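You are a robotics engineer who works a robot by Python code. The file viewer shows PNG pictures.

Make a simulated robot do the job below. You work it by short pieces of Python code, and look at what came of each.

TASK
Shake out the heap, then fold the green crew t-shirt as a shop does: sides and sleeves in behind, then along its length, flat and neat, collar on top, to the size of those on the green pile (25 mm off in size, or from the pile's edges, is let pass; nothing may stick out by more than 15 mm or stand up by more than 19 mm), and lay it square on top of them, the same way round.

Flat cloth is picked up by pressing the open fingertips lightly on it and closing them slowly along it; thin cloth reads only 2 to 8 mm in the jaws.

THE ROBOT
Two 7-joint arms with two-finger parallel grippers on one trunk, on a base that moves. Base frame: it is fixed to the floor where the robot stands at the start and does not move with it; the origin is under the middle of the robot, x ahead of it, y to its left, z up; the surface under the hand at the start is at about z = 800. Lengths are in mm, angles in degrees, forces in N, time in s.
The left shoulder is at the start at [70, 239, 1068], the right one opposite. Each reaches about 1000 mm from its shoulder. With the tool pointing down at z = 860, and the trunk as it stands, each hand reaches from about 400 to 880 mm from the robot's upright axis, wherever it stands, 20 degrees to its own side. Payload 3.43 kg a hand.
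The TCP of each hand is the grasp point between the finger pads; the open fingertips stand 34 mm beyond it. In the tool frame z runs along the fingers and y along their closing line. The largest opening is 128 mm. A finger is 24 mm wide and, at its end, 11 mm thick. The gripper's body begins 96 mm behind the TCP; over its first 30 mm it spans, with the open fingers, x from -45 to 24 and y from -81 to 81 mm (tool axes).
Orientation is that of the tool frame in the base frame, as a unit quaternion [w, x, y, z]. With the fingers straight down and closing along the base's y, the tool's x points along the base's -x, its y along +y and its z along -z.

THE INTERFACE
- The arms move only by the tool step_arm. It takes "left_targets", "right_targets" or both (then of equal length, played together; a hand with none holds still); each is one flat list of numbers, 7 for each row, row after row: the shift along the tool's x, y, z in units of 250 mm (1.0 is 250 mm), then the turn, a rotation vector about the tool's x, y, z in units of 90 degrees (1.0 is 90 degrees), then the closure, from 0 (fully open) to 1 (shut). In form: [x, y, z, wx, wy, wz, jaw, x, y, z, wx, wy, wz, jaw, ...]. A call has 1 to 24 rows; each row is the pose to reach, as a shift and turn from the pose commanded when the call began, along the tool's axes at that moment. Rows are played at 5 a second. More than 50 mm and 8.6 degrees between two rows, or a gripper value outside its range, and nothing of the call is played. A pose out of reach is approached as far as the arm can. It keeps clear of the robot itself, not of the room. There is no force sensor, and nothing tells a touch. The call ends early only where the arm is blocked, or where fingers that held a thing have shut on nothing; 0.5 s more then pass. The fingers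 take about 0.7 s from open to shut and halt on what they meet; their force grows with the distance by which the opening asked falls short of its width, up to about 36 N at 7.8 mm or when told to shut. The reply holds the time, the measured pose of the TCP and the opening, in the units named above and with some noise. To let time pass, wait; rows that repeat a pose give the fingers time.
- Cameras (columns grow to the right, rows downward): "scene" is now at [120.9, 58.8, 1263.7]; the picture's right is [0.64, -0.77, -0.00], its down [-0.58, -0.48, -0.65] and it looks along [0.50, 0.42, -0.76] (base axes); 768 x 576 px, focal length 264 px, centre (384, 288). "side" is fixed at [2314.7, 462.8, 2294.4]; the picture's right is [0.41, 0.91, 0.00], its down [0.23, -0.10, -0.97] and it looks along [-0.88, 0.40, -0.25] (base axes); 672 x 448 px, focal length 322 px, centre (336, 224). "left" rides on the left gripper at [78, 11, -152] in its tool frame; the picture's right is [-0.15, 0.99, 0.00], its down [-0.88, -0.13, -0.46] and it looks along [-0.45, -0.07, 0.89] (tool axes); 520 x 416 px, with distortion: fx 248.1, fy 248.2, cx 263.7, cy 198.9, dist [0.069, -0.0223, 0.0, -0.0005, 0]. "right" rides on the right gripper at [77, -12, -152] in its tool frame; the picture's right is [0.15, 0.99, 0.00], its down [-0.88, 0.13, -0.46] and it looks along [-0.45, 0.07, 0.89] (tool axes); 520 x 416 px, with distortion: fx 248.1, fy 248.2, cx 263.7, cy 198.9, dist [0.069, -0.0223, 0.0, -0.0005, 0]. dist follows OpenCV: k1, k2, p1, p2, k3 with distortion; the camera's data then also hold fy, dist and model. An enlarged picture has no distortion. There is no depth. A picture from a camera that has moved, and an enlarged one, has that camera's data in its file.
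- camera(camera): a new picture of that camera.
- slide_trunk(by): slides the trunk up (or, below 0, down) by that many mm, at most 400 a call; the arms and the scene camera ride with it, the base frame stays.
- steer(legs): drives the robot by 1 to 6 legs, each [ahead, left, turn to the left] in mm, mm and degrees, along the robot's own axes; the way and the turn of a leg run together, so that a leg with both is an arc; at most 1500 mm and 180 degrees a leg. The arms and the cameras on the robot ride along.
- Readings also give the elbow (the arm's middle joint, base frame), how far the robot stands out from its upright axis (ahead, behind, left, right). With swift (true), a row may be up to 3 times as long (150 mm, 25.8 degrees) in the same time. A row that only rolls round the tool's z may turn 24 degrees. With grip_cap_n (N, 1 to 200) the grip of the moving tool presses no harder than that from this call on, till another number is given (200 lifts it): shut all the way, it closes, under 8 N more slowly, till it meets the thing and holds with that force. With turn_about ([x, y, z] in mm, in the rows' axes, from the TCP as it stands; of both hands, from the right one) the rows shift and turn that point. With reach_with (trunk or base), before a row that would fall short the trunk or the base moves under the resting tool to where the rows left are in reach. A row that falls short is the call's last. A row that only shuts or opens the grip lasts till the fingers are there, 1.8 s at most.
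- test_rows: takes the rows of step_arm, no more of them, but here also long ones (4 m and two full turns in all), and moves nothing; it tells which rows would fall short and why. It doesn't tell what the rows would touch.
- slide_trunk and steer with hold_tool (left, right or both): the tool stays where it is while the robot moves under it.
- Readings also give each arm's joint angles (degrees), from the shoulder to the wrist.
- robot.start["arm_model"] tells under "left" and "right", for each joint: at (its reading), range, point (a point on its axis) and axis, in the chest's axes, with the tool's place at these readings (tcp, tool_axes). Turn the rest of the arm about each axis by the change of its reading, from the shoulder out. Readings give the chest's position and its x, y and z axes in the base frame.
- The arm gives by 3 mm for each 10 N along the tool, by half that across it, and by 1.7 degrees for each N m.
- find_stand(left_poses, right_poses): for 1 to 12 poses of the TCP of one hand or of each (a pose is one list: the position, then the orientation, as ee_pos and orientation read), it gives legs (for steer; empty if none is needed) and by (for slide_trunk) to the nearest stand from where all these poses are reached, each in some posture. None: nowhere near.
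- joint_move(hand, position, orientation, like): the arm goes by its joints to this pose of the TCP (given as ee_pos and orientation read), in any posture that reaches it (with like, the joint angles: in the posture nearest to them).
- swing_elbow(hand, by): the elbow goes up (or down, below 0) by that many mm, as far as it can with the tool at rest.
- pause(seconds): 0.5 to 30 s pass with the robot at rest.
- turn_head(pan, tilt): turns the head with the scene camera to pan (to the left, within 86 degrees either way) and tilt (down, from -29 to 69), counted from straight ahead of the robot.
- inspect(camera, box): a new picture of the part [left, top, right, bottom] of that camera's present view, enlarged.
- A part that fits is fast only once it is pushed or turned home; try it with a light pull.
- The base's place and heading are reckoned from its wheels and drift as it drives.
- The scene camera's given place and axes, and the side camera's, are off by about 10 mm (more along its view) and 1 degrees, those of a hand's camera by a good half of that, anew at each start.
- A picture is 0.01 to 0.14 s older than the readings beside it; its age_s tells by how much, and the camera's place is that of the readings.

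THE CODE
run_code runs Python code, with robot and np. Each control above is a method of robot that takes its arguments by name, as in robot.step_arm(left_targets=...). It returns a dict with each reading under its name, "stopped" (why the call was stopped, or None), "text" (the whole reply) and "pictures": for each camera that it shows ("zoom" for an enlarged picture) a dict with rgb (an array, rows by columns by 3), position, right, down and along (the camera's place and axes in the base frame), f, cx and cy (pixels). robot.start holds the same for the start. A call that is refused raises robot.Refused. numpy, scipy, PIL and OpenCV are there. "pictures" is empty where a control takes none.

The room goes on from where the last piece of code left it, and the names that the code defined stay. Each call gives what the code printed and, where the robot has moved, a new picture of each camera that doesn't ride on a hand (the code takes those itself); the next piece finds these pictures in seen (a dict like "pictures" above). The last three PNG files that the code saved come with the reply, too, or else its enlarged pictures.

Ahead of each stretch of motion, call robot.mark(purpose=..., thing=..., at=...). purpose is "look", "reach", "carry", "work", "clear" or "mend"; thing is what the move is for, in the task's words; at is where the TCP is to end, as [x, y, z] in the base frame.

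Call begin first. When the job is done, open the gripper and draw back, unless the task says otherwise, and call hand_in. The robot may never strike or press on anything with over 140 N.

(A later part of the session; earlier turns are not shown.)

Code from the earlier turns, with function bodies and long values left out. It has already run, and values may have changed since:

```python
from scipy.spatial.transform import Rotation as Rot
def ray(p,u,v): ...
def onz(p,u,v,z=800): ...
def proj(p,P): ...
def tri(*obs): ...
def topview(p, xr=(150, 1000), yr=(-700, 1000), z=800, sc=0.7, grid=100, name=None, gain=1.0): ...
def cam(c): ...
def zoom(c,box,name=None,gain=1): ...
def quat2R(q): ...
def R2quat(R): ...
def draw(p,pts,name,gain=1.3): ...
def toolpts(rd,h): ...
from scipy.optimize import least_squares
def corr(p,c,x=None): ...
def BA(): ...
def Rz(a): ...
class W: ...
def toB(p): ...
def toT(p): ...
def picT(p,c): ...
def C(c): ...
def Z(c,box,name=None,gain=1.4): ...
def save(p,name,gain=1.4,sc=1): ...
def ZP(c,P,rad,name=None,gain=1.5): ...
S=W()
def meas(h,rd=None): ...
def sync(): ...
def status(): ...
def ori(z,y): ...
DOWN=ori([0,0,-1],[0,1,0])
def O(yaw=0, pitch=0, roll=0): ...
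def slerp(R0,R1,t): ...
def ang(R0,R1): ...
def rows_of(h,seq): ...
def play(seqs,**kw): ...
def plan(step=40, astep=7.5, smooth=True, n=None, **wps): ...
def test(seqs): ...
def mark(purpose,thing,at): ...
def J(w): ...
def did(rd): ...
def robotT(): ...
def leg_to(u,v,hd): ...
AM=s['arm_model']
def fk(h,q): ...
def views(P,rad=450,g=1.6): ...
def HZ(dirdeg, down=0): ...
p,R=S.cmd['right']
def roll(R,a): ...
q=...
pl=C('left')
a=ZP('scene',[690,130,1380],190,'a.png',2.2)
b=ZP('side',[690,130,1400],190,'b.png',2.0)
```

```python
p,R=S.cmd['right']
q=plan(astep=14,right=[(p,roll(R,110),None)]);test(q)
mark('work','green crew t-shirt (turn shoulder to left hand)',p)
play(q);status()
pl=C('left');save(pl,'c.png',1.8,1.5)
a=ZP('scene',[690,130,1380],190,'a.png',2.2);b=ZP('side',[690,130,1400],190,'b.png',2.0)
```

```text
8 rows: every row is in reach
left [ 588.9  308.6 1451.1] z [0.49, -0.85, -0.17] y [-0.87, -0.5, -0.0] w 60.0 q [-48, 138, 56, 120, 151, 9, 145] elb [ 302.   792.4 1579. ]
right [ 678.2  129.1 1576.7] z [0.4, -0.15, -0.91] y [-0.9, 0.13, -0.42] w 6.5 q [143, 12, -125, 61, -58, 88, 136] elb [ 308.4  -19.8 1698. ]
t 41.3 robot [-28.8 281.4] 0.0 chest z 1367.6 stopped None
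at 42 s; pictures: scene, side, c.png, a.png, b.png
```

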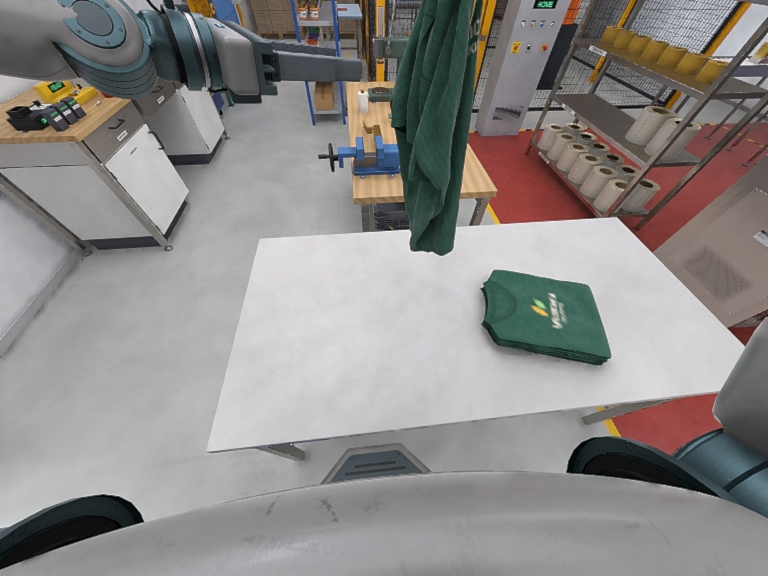

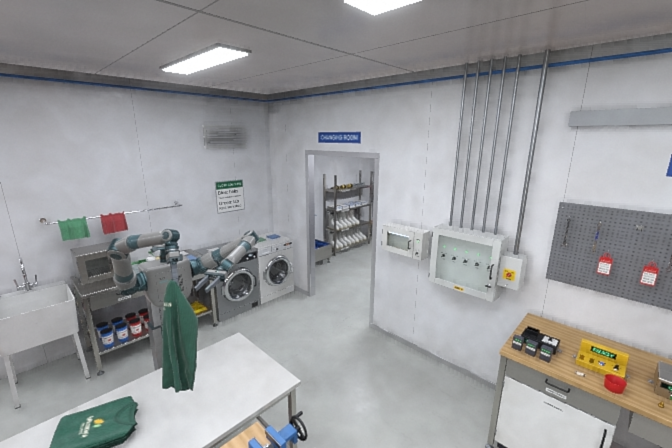

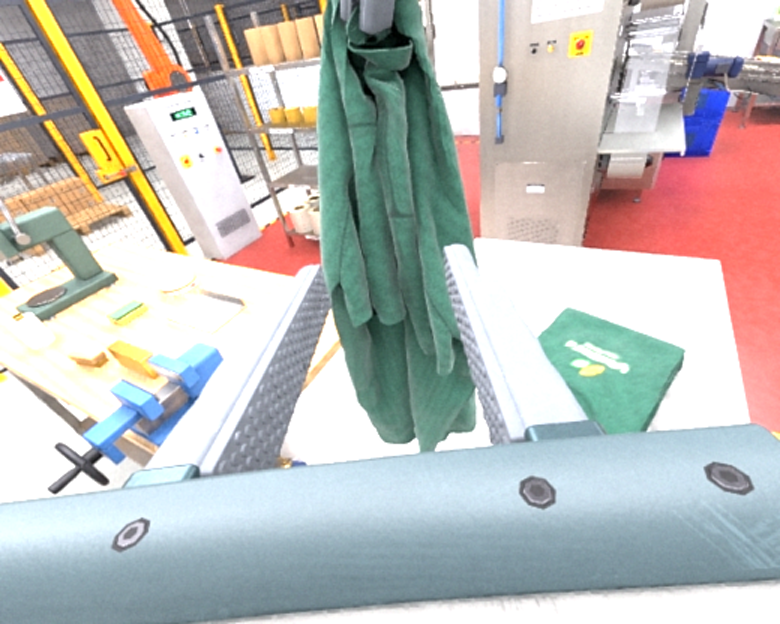

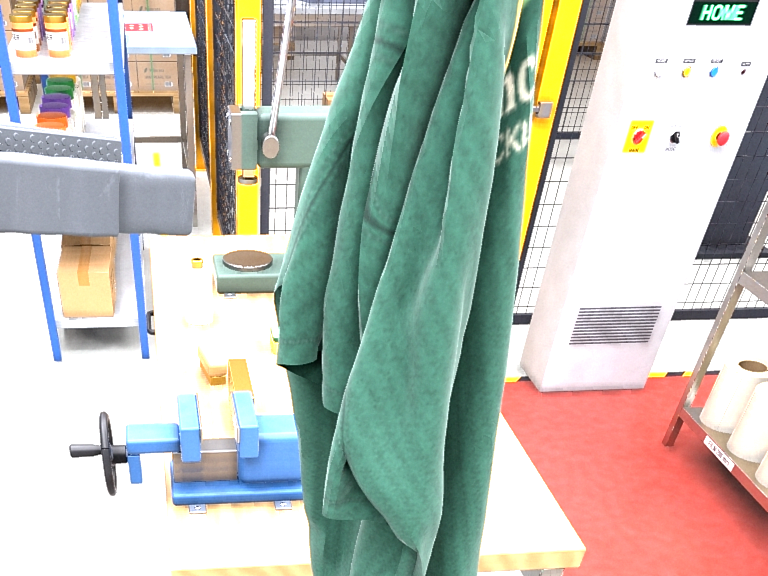

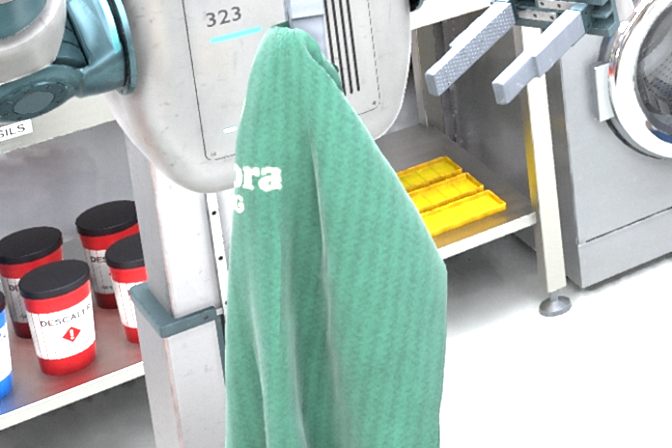

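```python
l=Z('left',[160,0,360,160],None);save(l,'c.png',2.2,1.8)
a=Z('scene',[370,0,500,98],'a.png',2.6)
l2=Z('left',[160,100,360,260],None);save(l2,'b.png',2.2,1.8)
```

```text
at 44 s; pictures: c.png, a.png, b.png
```

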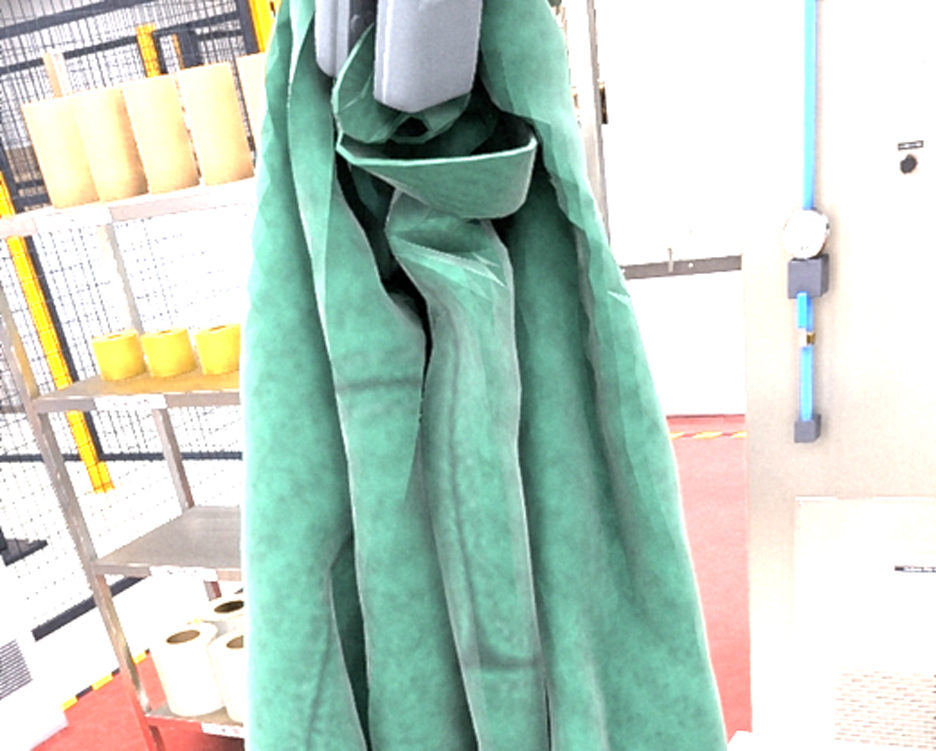

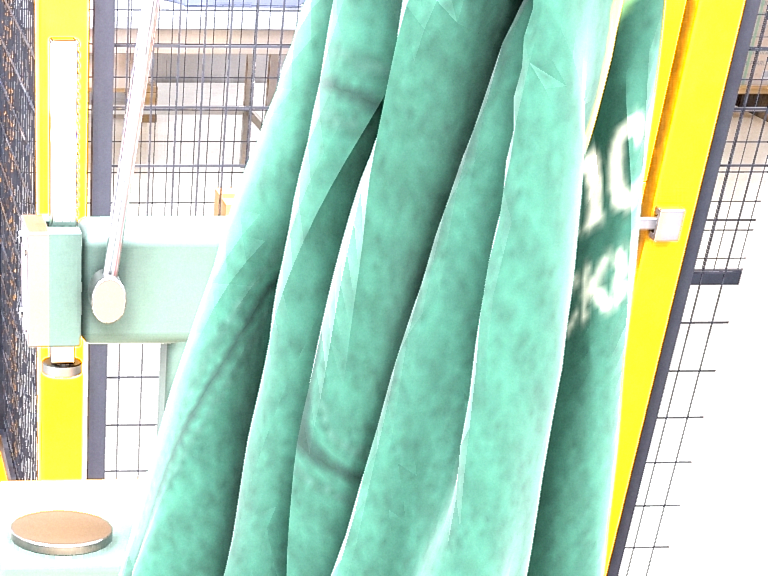

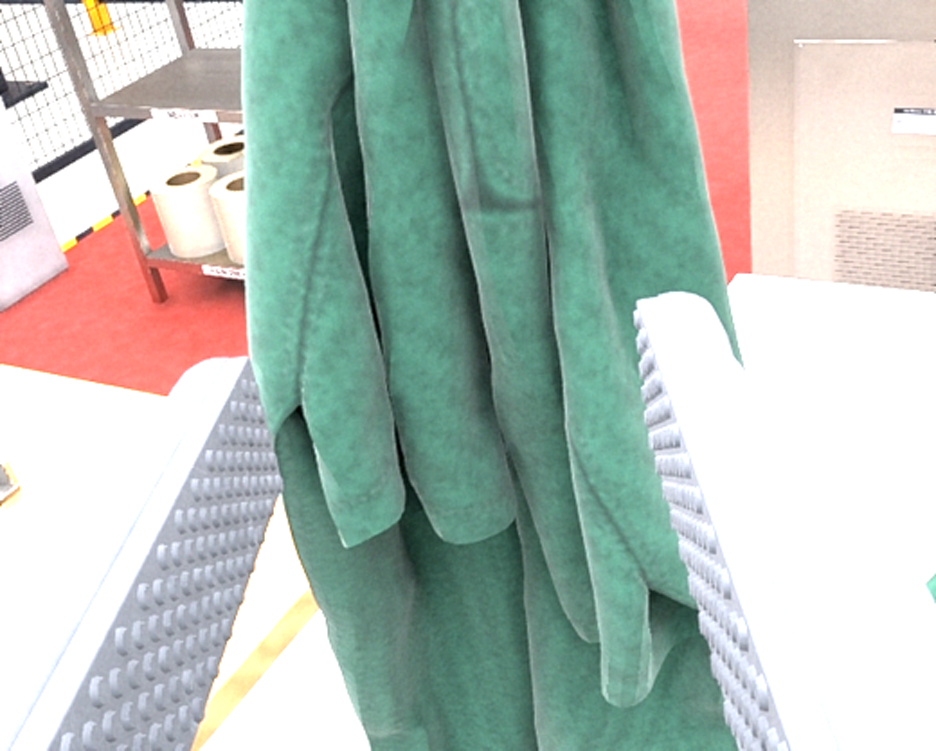

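```python
k=1/1.8
for n,pa,pb in [('s2 left',(345,388),(322,88)),('s2 mid',(380,381),(345,97)),('s2 right',(418,381),(382,103)),('s1 T',(478,663),(305,450)),('s1 r',(535,661),(335,472)),('notch',(334,562),(275,283))]:
    X,r=tri((l,pa[0]*k,pa[1]*k),(a,*pb));pl_,Rl=meas('left');print(n,X,r,'tool',Rl.T@(X-pl_))
print(l['position'],a['position'])
```

```text
s2 left [ 705.   148.3 1482.6] [0.2, 0.2] tool [ 65.3 -20.7 188.3]
s2 mid [ 697.5  143.2 1482.3] [0.6, 0.6] tool [ 65.1 -11.7 189.1]
s2 right [ 692.1  134.2 1480.8] [0.5, 0.5] tool [ 64.5  -2.5 194.4]
s1 T [ 679.5  148.2 1409.1] [0.3, 0.3] tool [ -9.3   1.6 188.7]
s1 r [ 665.   141.5 1407.5] [0.5, 0.5] tool [-11.   17.4 187.5]
notch [ 716.2  154.7 1439.8] [0.1, 0.1] tool [ 23.1 -33.5 195.8]
[ 512.8  406.2 1547.2] [ 105.3  274.4 1558.7]
at 44 s; pictures: none, as the robot has not moved
```

```python
pl_,Rl=meas('left');R0=S.cmd['left'][1]
tgt=pl_+Rl@np.array([1,7,178])
mark('reach','green crew t-shirt (shoulder)',tgt)
q=plan(step=25,left=[(pl_+Rl@np.array([1,7,110]),None,J(32)),(tgt,None,None)]);test(q)
play(q);status()
l=Z('left',[140,90,380,282],None);save(l,'c.png',2.0,1.8)
a=Z('scene',[350,0,500,112],'a.png',2.2)
```

```text
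8 rows: left hand would fall short: row 4, 5, 6, 7, 8 (row 4: joint 2, 5 at its end (1 is at the shoulder); short by 13.0 mm and 0.0 degrees; another posture of the arm reaches the last pose; with reach_with the robot looks for a place from which the rows are in reach)
OFF left [-48.7  88.4  17.8] 0.1
t: 45.9
left_ee_pos: [493.9, 448.2, 1438.9]
left_orientation: [0.215, 0.722, -0.256, 0.606]
left_gripper_width: 36.9
left_joint angles: [-54.7, 146.5, 61.1, 113.8, 165.2, 11.5, 131.1]
left_elbow: [68.0, 814.0, 1570.0]
left hand out of reach, approached as far as the arm can: row 4 (row 4: joint 2, 5 at its end (1 is at the shoulder); short by 13.0 mm and 0.0 degrees)
right_ee_pos: [587.3, 363.6, 1576.7]
right_orientation: [-0.138, 0.753, -0.621, 0.166]
right_gripper_width: 6.5
right_joint angles: [143.3, 11.9, -124.7, 60.4, -58.0, 88.2, 135.7]
right_elbow: [295.0, 94.0, 1697.0]
left joints allow a turn about the tool's z of: [310.0, -40.0]
trunk travel left (down, up): [-848.0, 92.0]
robot x
left [ 621.7  241.4 1438.9] z [0.49, -0.85, -0.17] y [-0.87, -0.5, 0.0] w 36.9 q [-55, 146, 61, 114, 165, 12, 131] elb [ 355.2  735.6 1570. ]
right [ 678.6  129.  1576.7] z [0.39, -0.15, -0.91] y [-0.9, 0.14, -0.41] w 6.5 q [143, 12, -125, 60, -58, 88, 136] elb [ 309.1  -18.  1697. ]
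t 45.9 robot [-28.8 281.4] 0.0 chest z 1367.2 stopped None
at 46 s; pictures: scene, side, c.png, a.png
```

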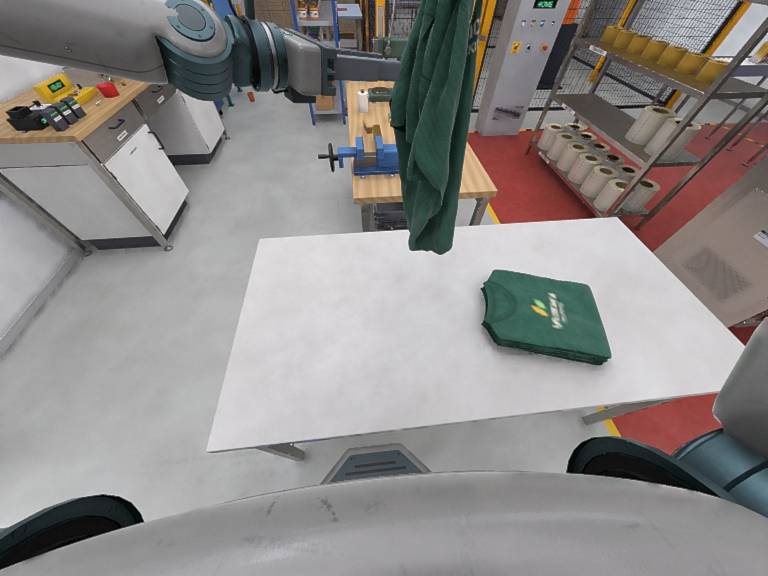

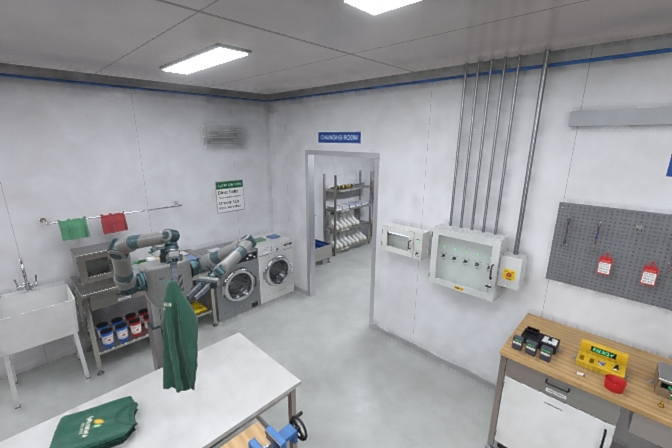

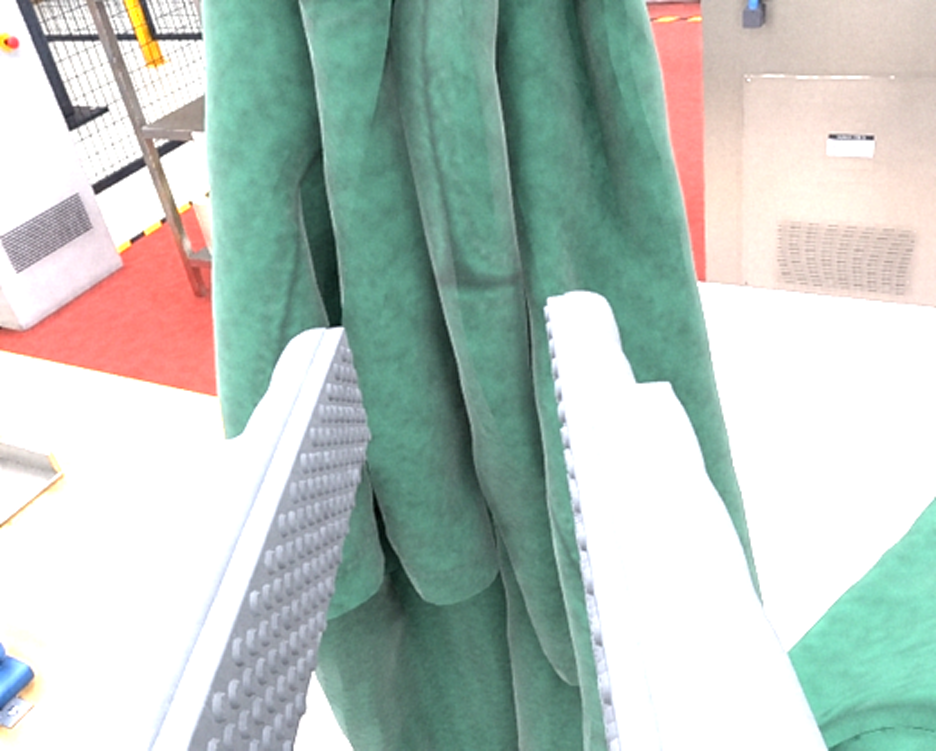

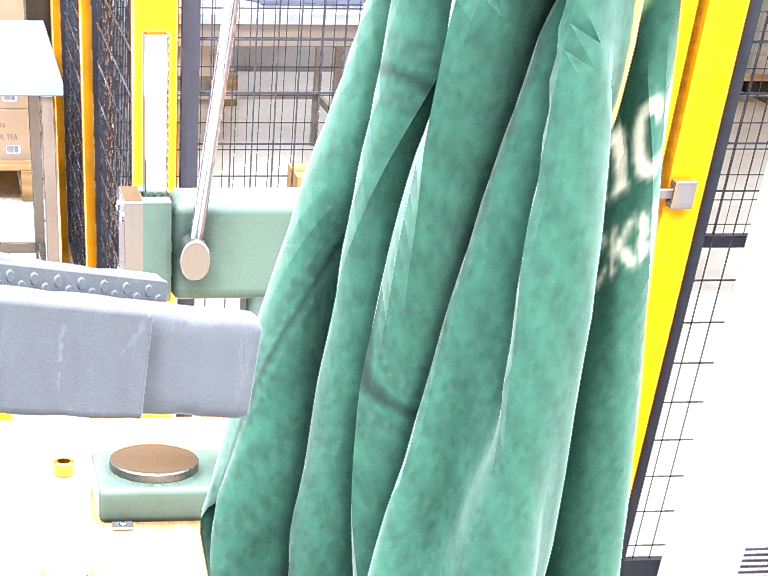

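```python
def test(seqs,quiet=False):
    n=len(next(iter(seqs.values())));idx=np.unique(np.linspace(0,n-1,min(n,24)).round().astype(int))
    r=robot.test_rows(**{h+'_targets':rows_of(h,[q[i] for i in idx]) for h,q in seqs.items()})
    ok='every row is in reach' in r['text']
    if not(ok and quiet): print(n,'rows:',r['text'][:700])
    return ok
def go(q,**kw): return test(q,True) and play(q,**kw)
def chest(st=None):
    if st is None:
        return toT(S.rd['chest position']),W.R.T@np.array(S.rd['chest axes']).T
    return np.array([st[0],st[1],st[3]],float),Rz(st[2])
def ik(h,p,R,q0,st=None,wreg=.02):
    c,Rc=chest(st);pc=Rc.T@(np.asarray(p,float)-c);Rr=Rc.T@R;rg=np.array(AM[h]['range']);mid=rg.mean(1);hw=(rg[:,1]-rg[:,0])/2
    q0=np.clip(q0,rg[:,0]+2.1,rg[:,1]-2.1)
    def f(q):
        a,B,_=fk(h,q)
        return np.concatenate([a-pc,Rot.from_matrix(Rr.T@B).as_rotvec()*300,wreg*(q-q0),3*((q-mid)/hw)**6])
    r=least_squares(f,q0,bounds=(rg[:,0]+2,rg[:,1]-2),max_nfev=60)
    return r.x,np.linalg.norm(r.fun[:6]),np.min(np.minimum(r.x-rg[:,0],rg[:,1]-r.x))
rng=np.random.default_rng(0);rg=np.array(AM['left']['range'])
qn=np.array(S.rd['left_joint angles'])
pre=tgt-Rl[:,2]*130
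for i in range(24):
    q0=rng.uniform(rg[:,0],rg[:,1]);q0[0]=rng.uniform(40,140);q0[1]=rng.uniform(10,70)
    qq,e,m=ik('left',pre,Rl,q0)
    if e<2:
        c,Rc=chest();P=np.array([c+Rc@fk('left',qn+(qq-qn)*t)[0] for t in np.linspace(0,1,21)])
        print(np.round(qq),round(m),'elbow',c+Rc@fk('left',qq)[2][3],'dev',np.linalg.norm(P-P[0],axis=1).max().round())
```

```text
[ 124.   39. -115.  117.    2.  -10.  -68.] 27 elbow [ 347.5  764.2 1552.6] dev 520.0
[  94.   41.  -76.  117. -117.   29.   36.] 27 elbow [ 389.2  776.5 1399.5] dev 456.0
[  56.  -12.    2.  117.   48. -102.  169.] 3 elbow [ 408.6  429.7 1158.5] dev 519.0
[ 129.   36. -122.  117.  -24.  -11.  -39.] 25 elbow [ 339.1  752.6 1579.2] dev 520.0
[  86.   39.  -65.  117.   65.  -37. -150.] 22 elbow [ 399.1  764.4 1356.1] dev 482.0
[  73.   31.  -46.  117. -114.   51.   21.] 27 elbow [ 413.9  723.1 1279.7] dev 452.0
[ 143.   24. -145.  117.  118.   27. -170.] 2 elbow [ 306.2  680.5 1669.6] dev 579.0
[ 129.   36. -123.  117.  152.   12.  145.] 12 elbow [ 337.5  750.2 1583.9] dev 562.0
[  81.   36.  -57.  117. -114.   42.   26.] 27 elbow [ 405.2  751.8 1326.5] dev 449.0
[ 131.   35. -125.  117.  146.   12.  152.] 18 elbow [ 335.1  746.1 1591.3] dev 563.0
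[  71.   29.  -43.  117. -115.   54.   19.] 27 elbow [ 416.1  712.1 1265.7] dev 455.0
[ 116.   41. -105.  117.   35.  -13. -105.] 27 elbow [ 359.3  775.7 1513.1] dev 518.0
[  57.    1.  -10.  117. -124.   88.   -1.] 24 elbow [ 420.4  524.5 1159.2] dev 525.0
[ 131.   35. -125.  117.  146.   12.  151.] 18 elbow [ 335.2  746.4 1591. ] dev 563.0
[ 119.   40. -109.  117.   24.  -11.  -92.] 27 elbow [ 354.7  771.8 1529.1] dev 520.0
[  62.   17.  -26.  117. -118.   71.   10.] 27 elbow [ 423.8  631.8 1198. ] dev 482.0
[  56.  -11.    0.  117.   49. -100.  170.] 2 elbow [ 410.4  440.8 1157.1] dev 515.0
[  56.  -13.    2.  117.   48. -102.  168.] 4 elbow [ 408.2  427.5 1158.9] dev 520.0
at 46 s; pictures: none, as the robot has not moved
```

```python
c,Rc=chest()
def track(h,seq,q0,st=None):
    out=[];q=np.array(q0,float)
    for p,R,*_ in seq:
        q,e,m=ik(h,p,R,q,st,wreg=.05);out.append((q,e,m))
    return out
for P1,d1 in [([480,520,1450],-60),([420,650,1450],-50),([400,750,1450],-40),([450,800,1450],-20)]:
    sq=plan(left=[(P1,HZ(d1,10),None)])['left']
    q1,e,m=track('left',sq[::3]+sq[-1:],qn)[-1]
    for P2 in ([540,400,1465],[500,560,1465]):
        q2,e2,m2=ik('left',P2,Rl,np.array([94,41,-76,117,-117,29,36.]))
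        F=[fk('left',q1+(q2-q1)*t) for t in np.linspace(0,1,31)]
        P=np.array([c+Rc@f[0] for f in F]);a_=np.array(P1,float);b_=np.array(P2,float)
        t=np.clip((P-a_)@(b_-a_)/((b_-a_)@(b_-a_)),0,1);dev=np.linalg.norm(P-(a_+t[:,None]*(b_-a_)),axis=1).max()
        print(P1,np.round(q1),round(e),P2,np.round(q2),round(e2),'dev',round(dev),'shirt',np.linalg.norm(P[:,:2]-[690,130],axis=1).min().round(),'z',P[:,2].min().round(),P[:,2].max().round(),'v',P[:,1].max().round())
```

```text
[480, 520, 1450] [-35.  99.  53. 129. 142. -23. 144.] 0 [540, 400, 1465] [ 94.  62. -69. 126. -90.  29.  15.] 0 dev 141 shirt 309.0 z 1450.0 1539.0 v 634.0
[480, 520, 1450] [-35.  99.  53. 129. 142. -23. 144.] 0 [500, 560, 1465] [ 81.  82. -56. 122. -45.  37. -30.] 0 dev 129 shirt 443.0 z 1450.0 1577.0 v 633.0
[420, 650, 1450] [-28.  76.  63. 128. 127. -48. 160.] 0 [540, 400, 1465] [ 94.  62. -69. 126. -90.  29.  15.] 0 dev 161 shirt 309.0 z 1450.0 1592.0 v 708.0
[420, 650, 1450] [-28.  76.  63. 128. 127. -48. 160.] 0 [500, 560, 1465] [ 81.  82. -56. 122. -45.  37. -30.] 0 dev 164 shirt 466.0 z 1450.0 1609.0 v 695.0
[400, 750, 1450] [ 92. 113. -69. 122. 149. -41. 135.] 0 [540, 400, 1465] [ 94.  62. -69. 126. -90.  29.  15.] 0 dev 153 shirt 309.0 z 1441.0 1575.0 v 770.0
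[400, 750, 1450] [ 92. 113. -69. 122. 149. -41. 135.] 0 [500, 560, 1465] [ 81.  82. -56. 122. -45.  37. -30.] 0 dev 160 shirt 470.0 z 1448.0 1594.0 v 798.0
[450, 800, 1450] [ 63. 118. -54. 124. 142. -16. 144.] 0 [540, 400, 1465] [ 94.  62. -69. 126. -90.  29.  15.] 0 dev 78 shirt 309.0 z 1450.0 1525.0 v 800.0
[450, 800, 1450] [ 63. 118. -54. 124. 142. -16. 144.] 0 [500, 560, 1465] [ 81.  82. -56. 122. -45.  37. -30.] 0 dev 107 shirt 470.0 z 1450.0 1562.0 v 805.0
at 46 s; pictures: none, as the robot has not moved
```

```python
def jmove(h,p,R,like):
    rd=robot.joint_move(hand=h,position=[float(x) for x in toB(p)],orientation=[float(x) for x in R2quat(W.R@R)],like=[float(x) for x in like])
    S.rd=rd;pm,Rm=meas(h);S.cmd[h]=(np.array(p,float),R) if np.linalg.norm(pm-p)<6 else (pm,Rm);return rd
mark('mend','left arm posture for the shoulder grasp',[560,340,1455])
q=plan(left=[([490,495,1452],None,J(32))])
if go(q):
    P2=tgt-Rl[:,2]*200
    q2,e2,m2=ik('left',P2,R0,np.array([94,41,-76,117,-117,29,36.]));print(q2,e2,m2)
    jmove('left',P2,R0,q2)
status()
l=Z('left',[160,40,360,200],None);save(l,'c.png',2.0,1.8)
a=Z('scene',[350,0,500,112],'a.png',2.2)
```

```text
[  95.5   50.   -74.6  122.7 -108.4   28.6   31.7] 0.003358350624637724 21.30591353550939
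Traceback (most recent call last):
  File "code23", line 10, in <module>
    jmove('left',P2,R0,q2)
    ~~~~~^^^^^^^^^^^^^^^^^
  File "code23", line 3, in jmove
    rd=robot.joint_move(hand=h,position=[float(x) for x in toB(p)],orientation=[float(x) for x in R2quat(W.R@R)],like=[float(x) for x in like])
Refused: it found no way there; nothing moved
at 49 s; pictures: scene, side
```

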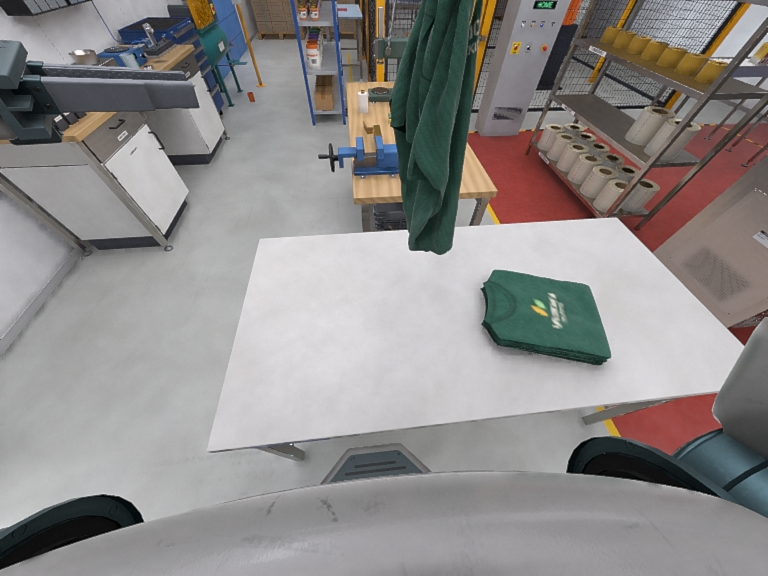

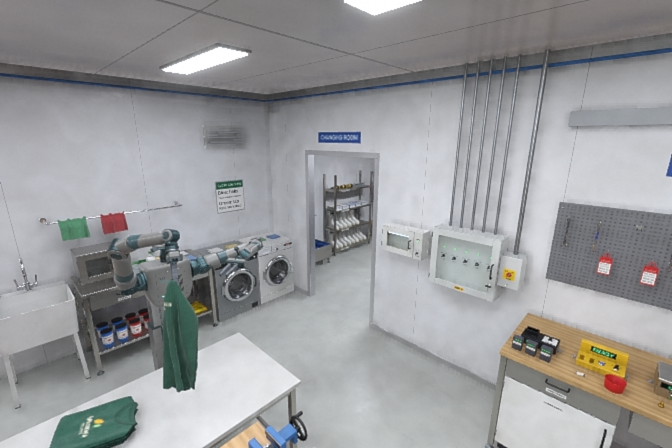

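```python
status()
q1=np.array(S.rd['left_joint angles']);a_=meas('left')[0]
def jdev(h,q1,q2):
    c,Rc=chest();P=np.array([c+Rc@fk(h,q1+(q2-q1)*t)[0] for t in np.linspace(0,1,31)]);a_,b_=P[0],P[-1]
    t=np.clip((P-a_)@(b_-a_)/((b_-a_)@(b_-a_)+1e-6),0,1)
    return round(np.linalg.norm(P-(a_+t[:,None]*(b_-a_)),axis=1).max()),round(min(a_[2],b_[2])-P[:,2].min()),round(np.linalg.norm(P[:,:2]-[690,130],axis=1).min())
for P2 in (tgt-Rl[:,2]*200,tgt-Rl[:,2]*300,[500,500,1455],[480,600,1455]):
    for lk in ([94,41,-76,117,-117,29,36.],[75,50,-45,120,-90,50,10],[110,60,-95,120,-90,15,10]):
        q2,e2,m2=ik('left',P2,R0,np.array(lk,float));print(np.round(P2),np.round(q2),round(e2),jdev('left',q1,q2))
```

```text
left [ 489.9  496.  1451.3] z [0.49, -0.86, -0.17] y [-0.87, -0.5, 0.0] w 31.9 q [-36, 103, 52, 130, 143, -17, 145] elb [ 131.4  933.9 1457. ]
right [ 678.8  129.5 1576.6] z [0.39, -0.15, -0.91] y [-0.9, 0.14, -0.41] w 6.5 q [143, 12, -125, 60, -58, 88, 136] elb [ 310.   -18.3 1697. ]
t 49.1 robot [-28.8 281.4] 0.0 chest z 1367.5 stopped None
[ 572.  324. 1456.] [  96.   50.  -75.  123. -108.   29.   32.] 0 (158, 1, 227)
[ 572.  324. 1456.] [  75.   42.  -46.  123. -107.   48.   22.] 0 (174, 8, 227)
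[ 572.  324. 1456.] [ 102.   51.  -83.  123. -110.   24.   36.] 0 (157, 0, 227)
[ 523.  409. 1473.] [ 94.  64. -68. 128. -88.  30.  16.] 0 (146, 0, 325)
[ 523.  409. 1473.] [ 74.  56. -40. 128. -92.  45.  16.] 0 (166, 0, 325)
[ 523.  409. 1473.] [112.  65. -90. 128. -85.  20.  15.] 0 (141, 0, 325)
[ 500  500 1455] [ 81.  76. -56. 128. -63.  32. -12.] 0 (144, 0, 416)
[ 500  500 1455] [ 62.  70. -31. 128. -71.  41.  -5.] 0 (160, 0, 416)
[ 500  500 1455] [104.  78. -82. 128. -56.  26. -18.] 0 (139, 0, 416)
[ 480  600 1455] [ 93.  89. -71. 121. -34.  39. -42.] 0 (127, 0, 417)
[ 480  600 1455] [ 36.  60.  11. 121. -66.  68. -13.] 0 (212, 0, 417)
[ 480  600 1455] [110.  89. -88. 121. -34.  39. -43.] 0 (127, 0, 417)
at 49 s; pictures: none, as the robot has not moved
```

```python
done=False
for P2 in (tgt-Rl[:,2]*230,tgt-Rl[:,2]*300,np.array([520,480,1455.]),np.array([500,560,1455.])):
    for lk in ([94,55,-70,125,-95,29,26.],[110,60,-95,120,-90,15,10],[75,50,-45,120,-90,50,10]):
        q2,e2,m2=ik('left',P2,R0,np.array(lk,float))
        try:
            jmove('left',P2,R0,q2);done=True;print('moved',P2,q2);break
        except robot.Refused as e: print(np.round(P2),np.round(q2),e)
    if done: break
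status()
```

```text
[ 557.  349. 1461.] [  93.   54.  -70.  125. -103.   30.   27.] it found no way there; nothing moved
[ 557.  349. 1461.] [ 106.   55.  -86.  125. -105.   21.   32.] it found no way there; nothing moved
[ 557.  349. 1461.] [  75.   46.  -44.  125. -103.   48.   21.] it found no way there; nothing moved
moved [ 522.9  409.  1473.3] [ 94.2  63.5 -67.8 128.3 -88.5  29.9  16. ]
left [ 522.7  409.6 1473.1] z [0.49, -0.85, -0.17] y [-0.87, -0.5, 0.0] w 31.9 q [99, 64, -74, 129, -89, 27, 17] elb [ 252.5  895.  1411. ]
right [ 678.4  129.6 1576.7] z [0.39, -0.15, -0.91] y [-0.9, 0.14, -0.41] w 6.5 q [144, 12, -125, 60, -57, 88, 135] elb [ 308.2  -17.6 1698. ]
t 58.6 robot [-28.8 281.4] 0.0 chest z 1367.6 stopped None
at 59 s; pictures: scene, side
```

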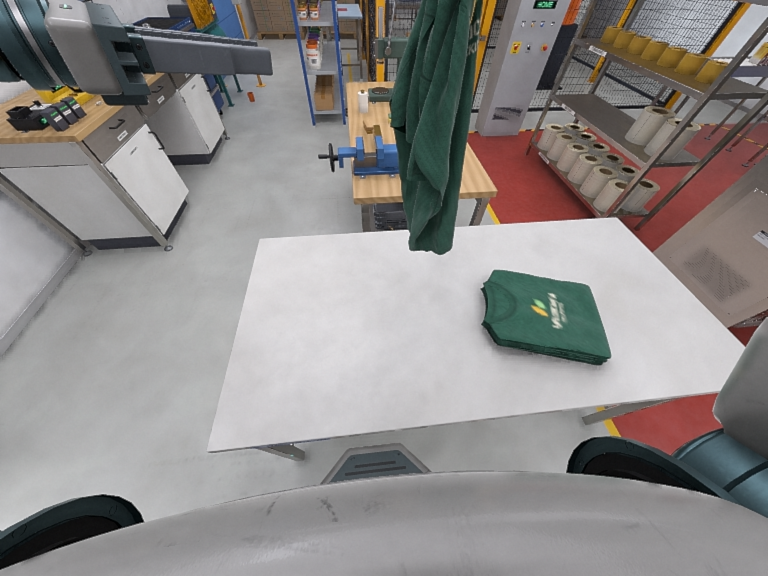

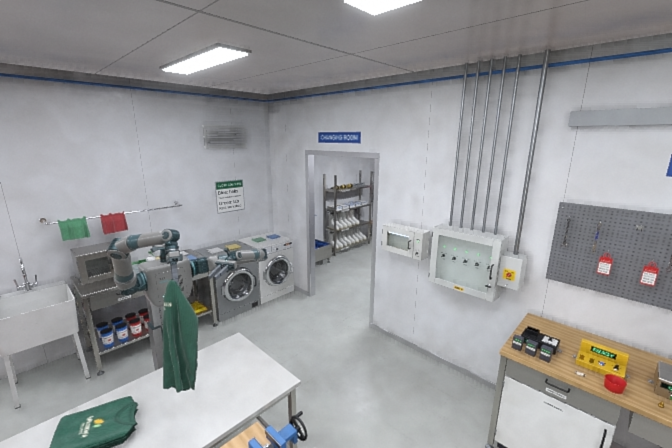

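```python
a=Z('scene',[350,0,500,112],'b.png',2.2)
mark('reach','green crew t-shirt (shoulder)',tgt)
q=plan(step=40,left=[(tgt-Rl[:,2]*70,None,J(32))])['left']
q+=[(tgt-Rl[:,2]*d,R0,J(32)) for d in (45,25,10,0)]
go({'left':q});status()
l=Z('left',[140,90,380,282],None);save(l,'c.png',1.7,1.8)
a=Z('scene',[350,0,500,112],'a.png',2.2)
```

```text
left [ 670.2  152.9 1420.7] z [0.49, -0.85, -0.17] y [-0.87, -0.5, 0.0] w 31.9 q [92, 24, -77, 101, -124, 29, 38] elb [ 446.8  667.2 1385. ]
right [ 678.5  128.2 1576.6] z [0.4, -0.15, -0.91] y [-0.9, 0.14, -0.42] w 6.5 q [144, 12, -125, 60, -57, 88, 135] elb [ 307.2  -17.2 1698. ]
t 61.9 robot [-28.8 281.4] 0.0 chest z 1366.0 stopped None
at 63 s; pictures: scene, side, b.png, c.png, a.png
```

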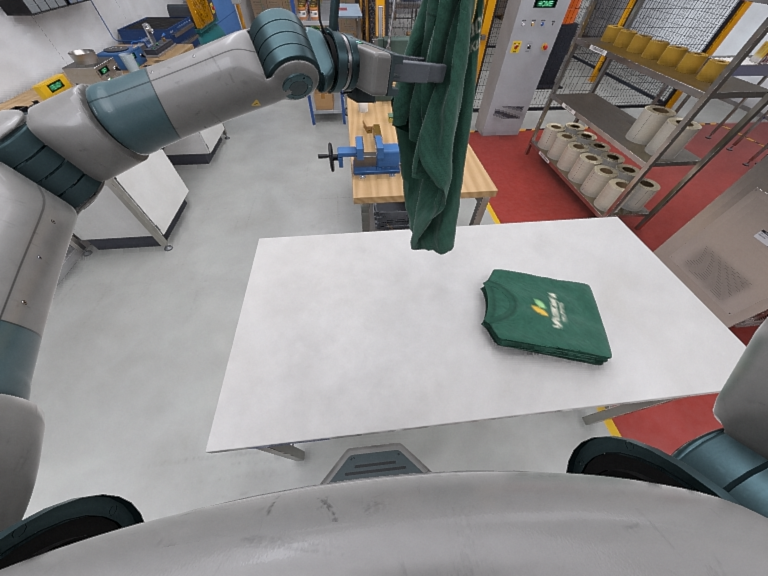

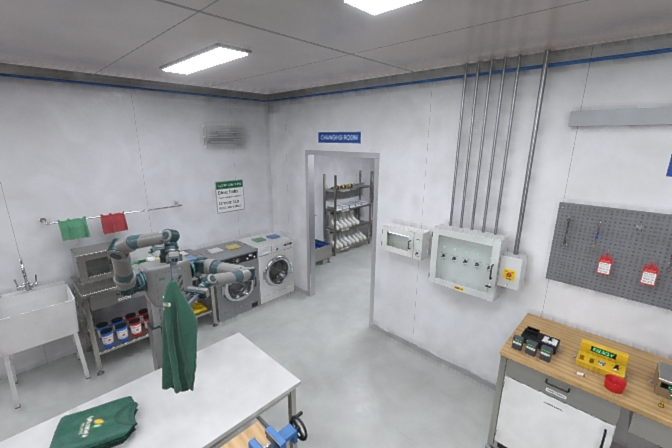

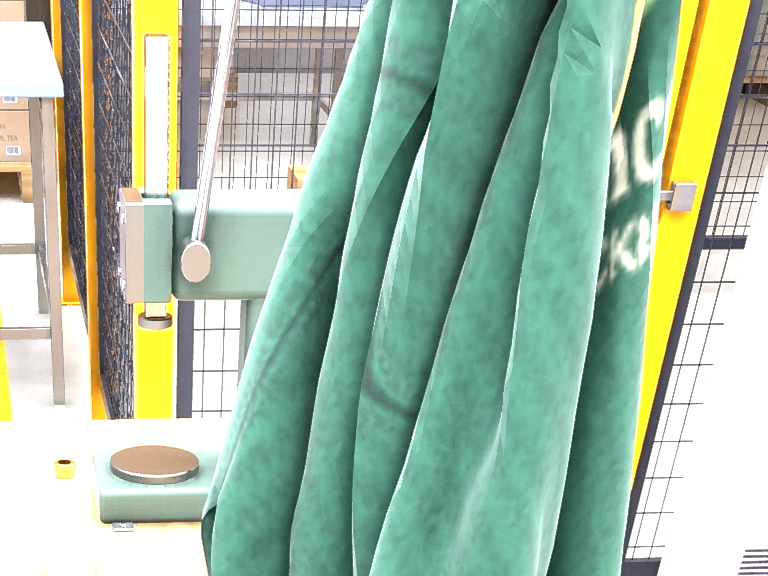

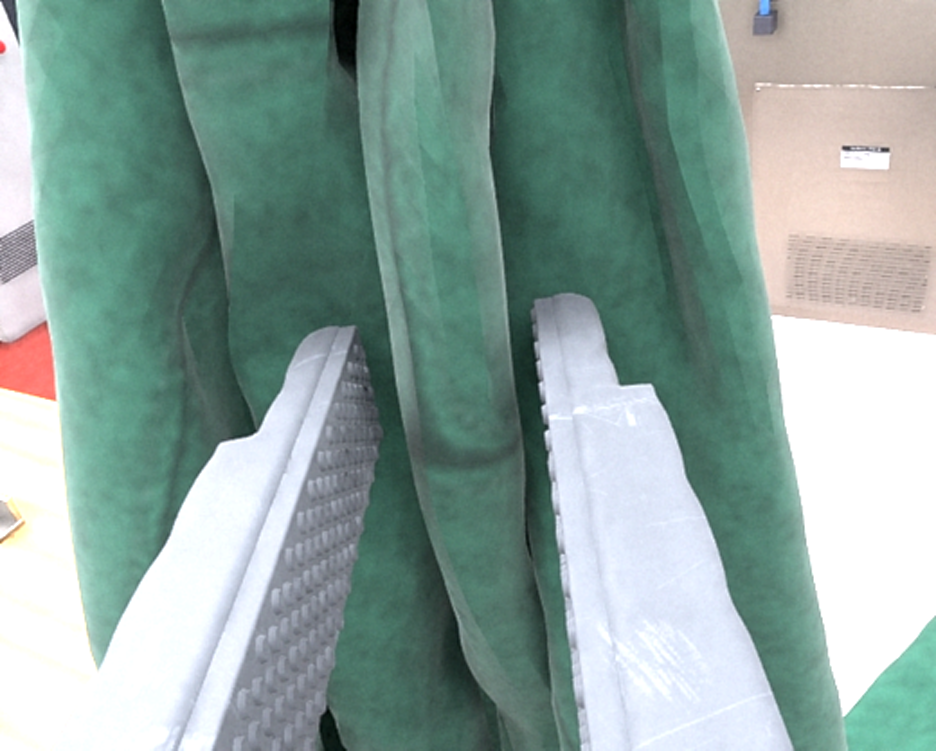

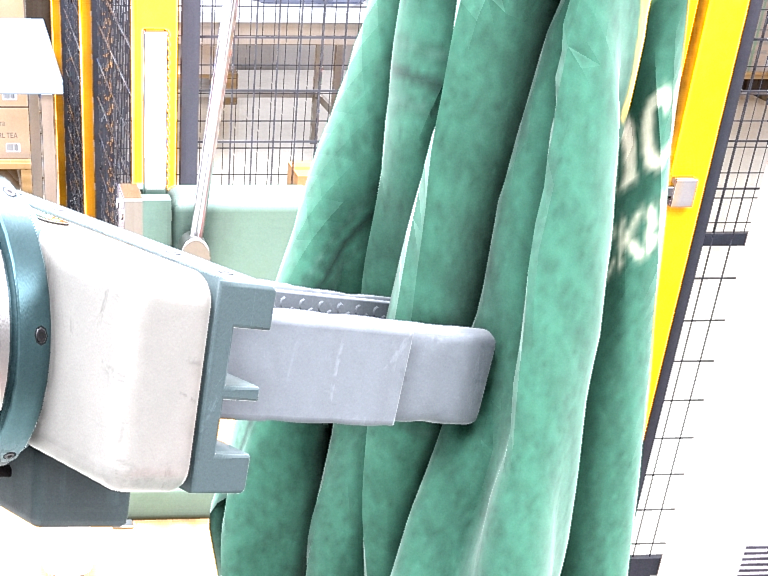

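```python
def jaws(**kw):
    return play({h:[(S.cmd[h][0],S.cmd[h][1],J(w))] for h,w in kw.items()})
jaws(left=0);status()
l=Z('left',[140,90,380,282],None);save(l,'c.png',1.7,1.8)
```

```text
left [ 670.5  152.8 1420.8] z [0.49, -0.85, -0.17] y [-0.87, -0.5, 0.0] w 3.0 q [92, 24, -77, 101, -124, 29, 37] elb [ 446.8  667.2 1386. ]
right [ 678.5  128.1 1576.6] z [0.4, -0.15, -0.91] y [-0.9, 0.14, -0.42] w 6.5 q [144, 12, -125, 60, -57, 88, 135] elb [ 307.2  -17.2 1698. ]
t 67.7 robot [-28.8 281.4] 0.0 chest z 1366.0 stopped None
at 68 s; pictures: scene, side, c.png
```

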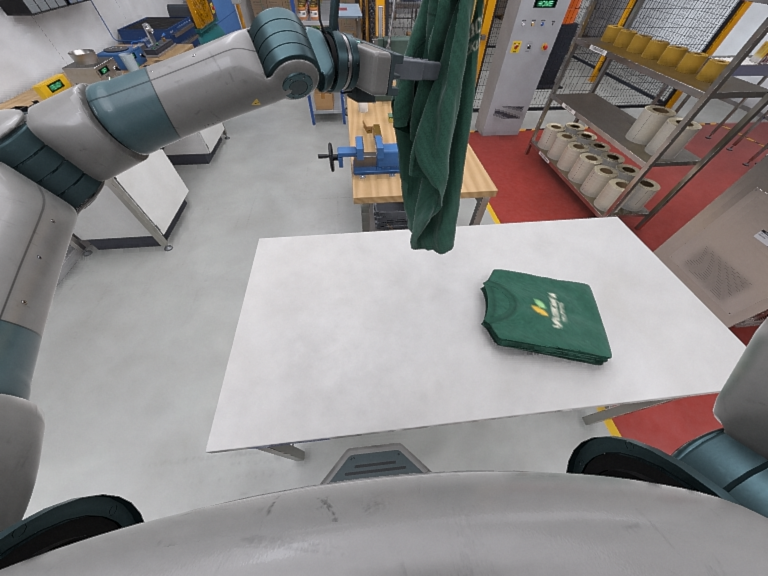

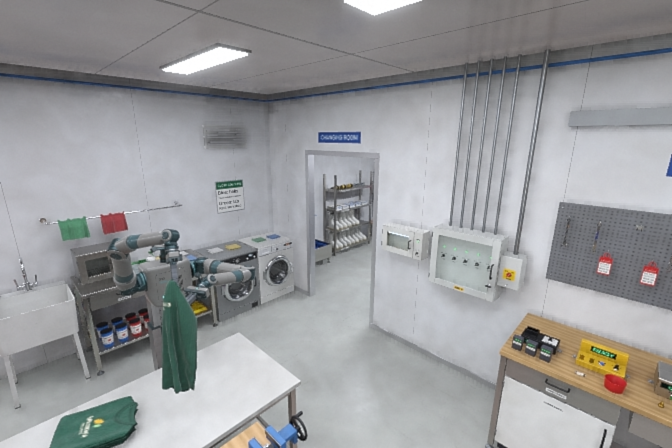

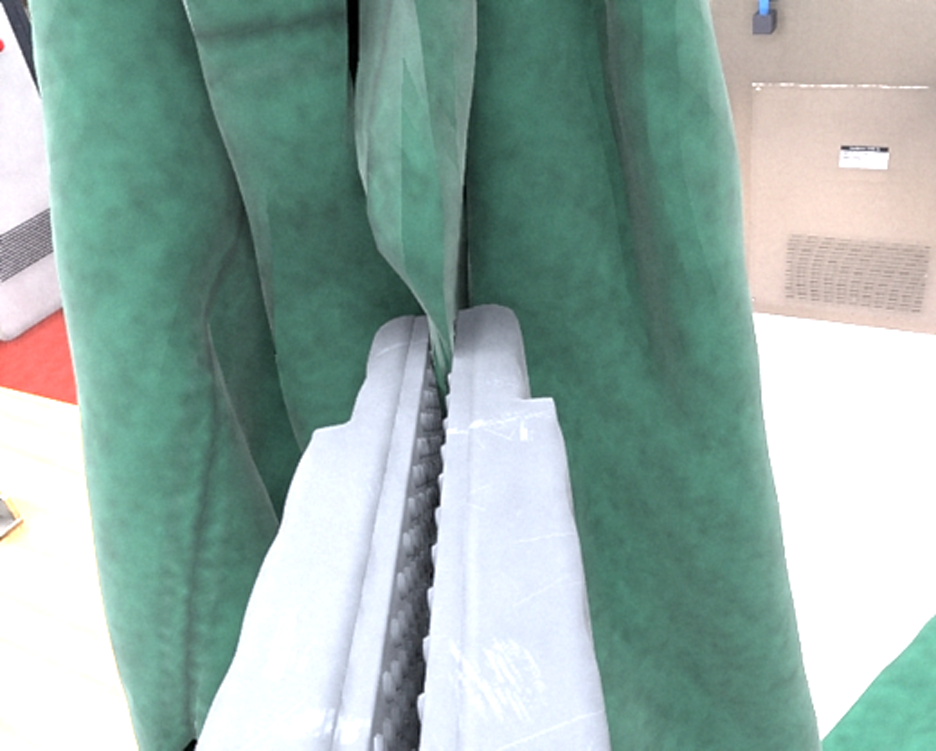

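```python
print(ang(S.cmd['right'][1],HZ(35,60)))
mark('work','green crew t-shirt (pass to left hand)',[640,270,1560])
q=plan(step=30,astep=8,left=[([650,225,1460],HZ(-65,25),None),([640,270,1560],HZ(-72,45),None)],
       right=[([665,105,1550],slerp(S.cmd['right'][1],HZ(35,60),.5),None),([655,115,1475],HZ(35,60),None)])
for a_,b_ in zip(q['left'][::3],q['right'][::3]):
    print(round(np.linalg.norm(a_[0]+a_[1][:,2]*25-b_[0]-b_[1][:,2]*25)),round(np.linalg.norm(a_[0]-a_[1][:,2]*150-b_[0]+b_[1][:,2]*150)),end=' | ')
go(q);status()
a,b=views([650,180,1300],330)
```

```text
130.8892375028525
130 289 | 121 280 | 122 287 | 116 287 | 117 285 | 146 298 | left [ 639.7  267.6 1558.2] z [0.21, -0.67, -0.71] y [-0.95, -0.31, 0.0] w 3.0 q [117, 22, -77, 73, -61, 75, -13] elb [ 402.9  656.2 1559. ]
right [ 652.6  113.6 1478.4] z [0.41, 0.3, -0.86] y [0.58, -0.81, -0.0] w 6.5 q [131, 37, -104, 88, -66, 72, 15] elb [ 318.5 -188.7 1597. ]
t 71.9 robot [-28.8 281.4] 0.0 chest z 1366.9 stopped None
at 72 s; pictures: scene, side, a.png, b.png
```

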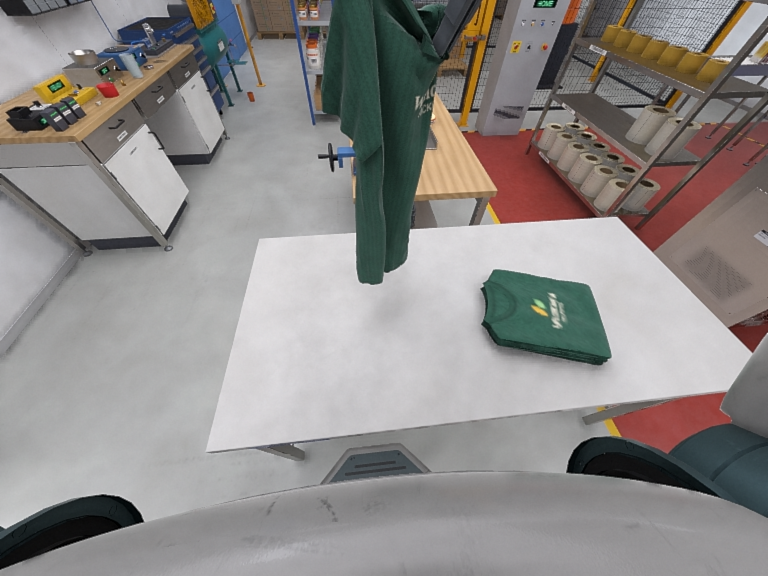

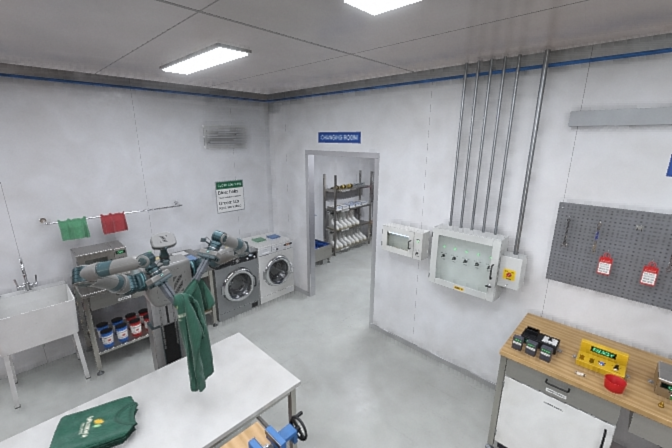

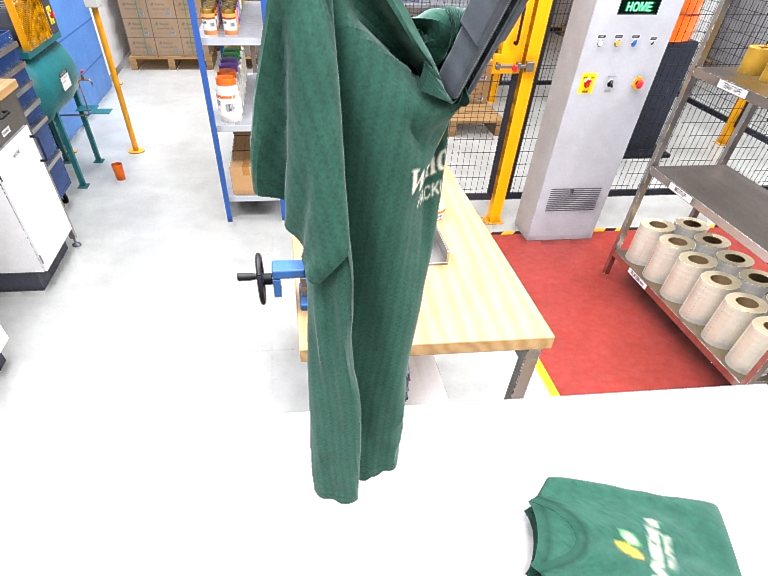

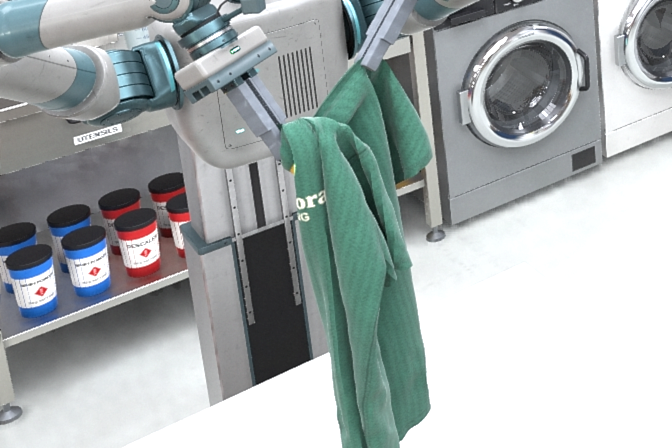

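```python
mark('reach','green crew t-shirt (other shoulder)',[560,60,1270])
jaws(right=45)
pR,RR=S.cmd['right']
q=plan(step=35,astep=8,left=[([640,275,1590],HZ(-80,52),None),([640,275,1640],HZ(-92,60),None),([640,270,1680],HZ(-100,65),None)],
       right=[(pR-RR[:,2]*60+[0,-40,0],None,J(45)),([580,0,1420],HZ(50,35),J(50)),([550,40,1280],HZ(62,10),J(60))])
go(q);status()
```

```text
11 rows: left hand would fall short: row 7, 8, 9, 10, 11 (row 7: the arm is stretched; short by 11.0 mm and 3.0 degrees; no clear posture reaches the last pose from here; it does with the base 200.0 mm ahead and 0.0 to the left; with reach_with the robot looks for a place from which the rows are in reach)
left [ 640.3  269.2 1560.1] z [0.22, -0.67, -0.71] y [-0.95, -0.31, 0.0] w 3.0 q [117, 23, -77, 73, -61, 75, -13] elb [ 402.3  657.5 1559. ]
right [ 654.1  113.7 1476.1] z [0.41, 0.29, -0.86] y [0.57, -0.82, 0.0] w 45.6 q [131, 37, -105, 88, -66, 72, 16] elb [ 320.2 -187.2 1598. ]
t 73.8 robot [-28.8 281.4] 0.0 chest z 1366.9 stopped None
at 74 s; pictures: scene, side
```

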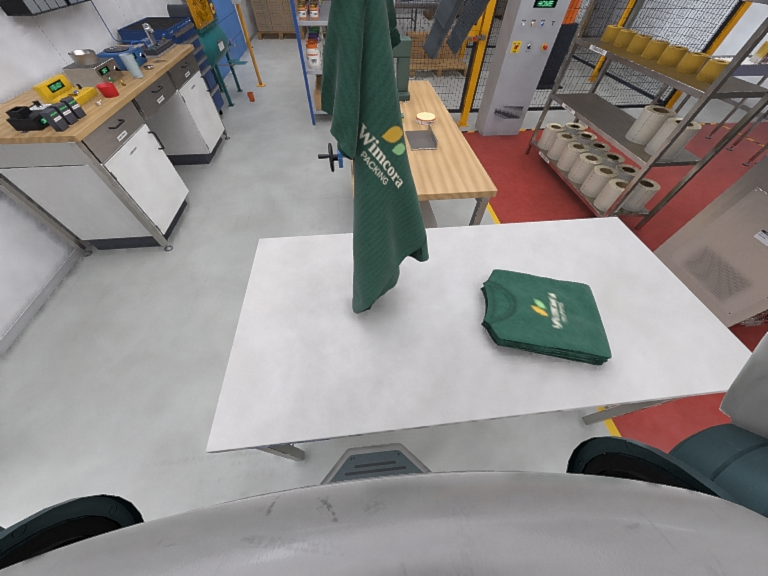

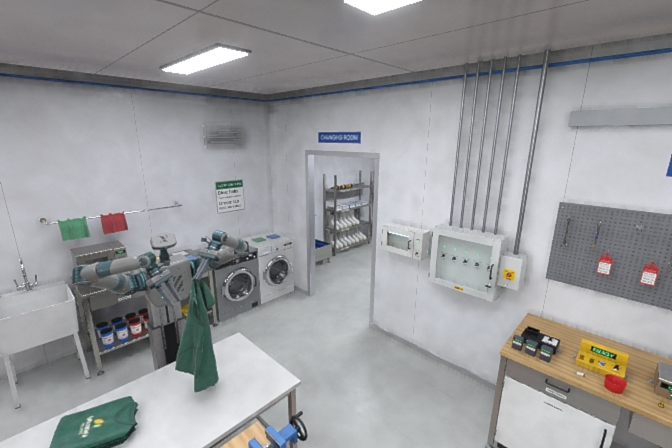

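```python
a,b=views([640,240,1280],280,2.0)
save(C('right'),'c.png',1.8,1.6)
```

```text
at 76 s; pictures: a.png, b.png, c.png
```

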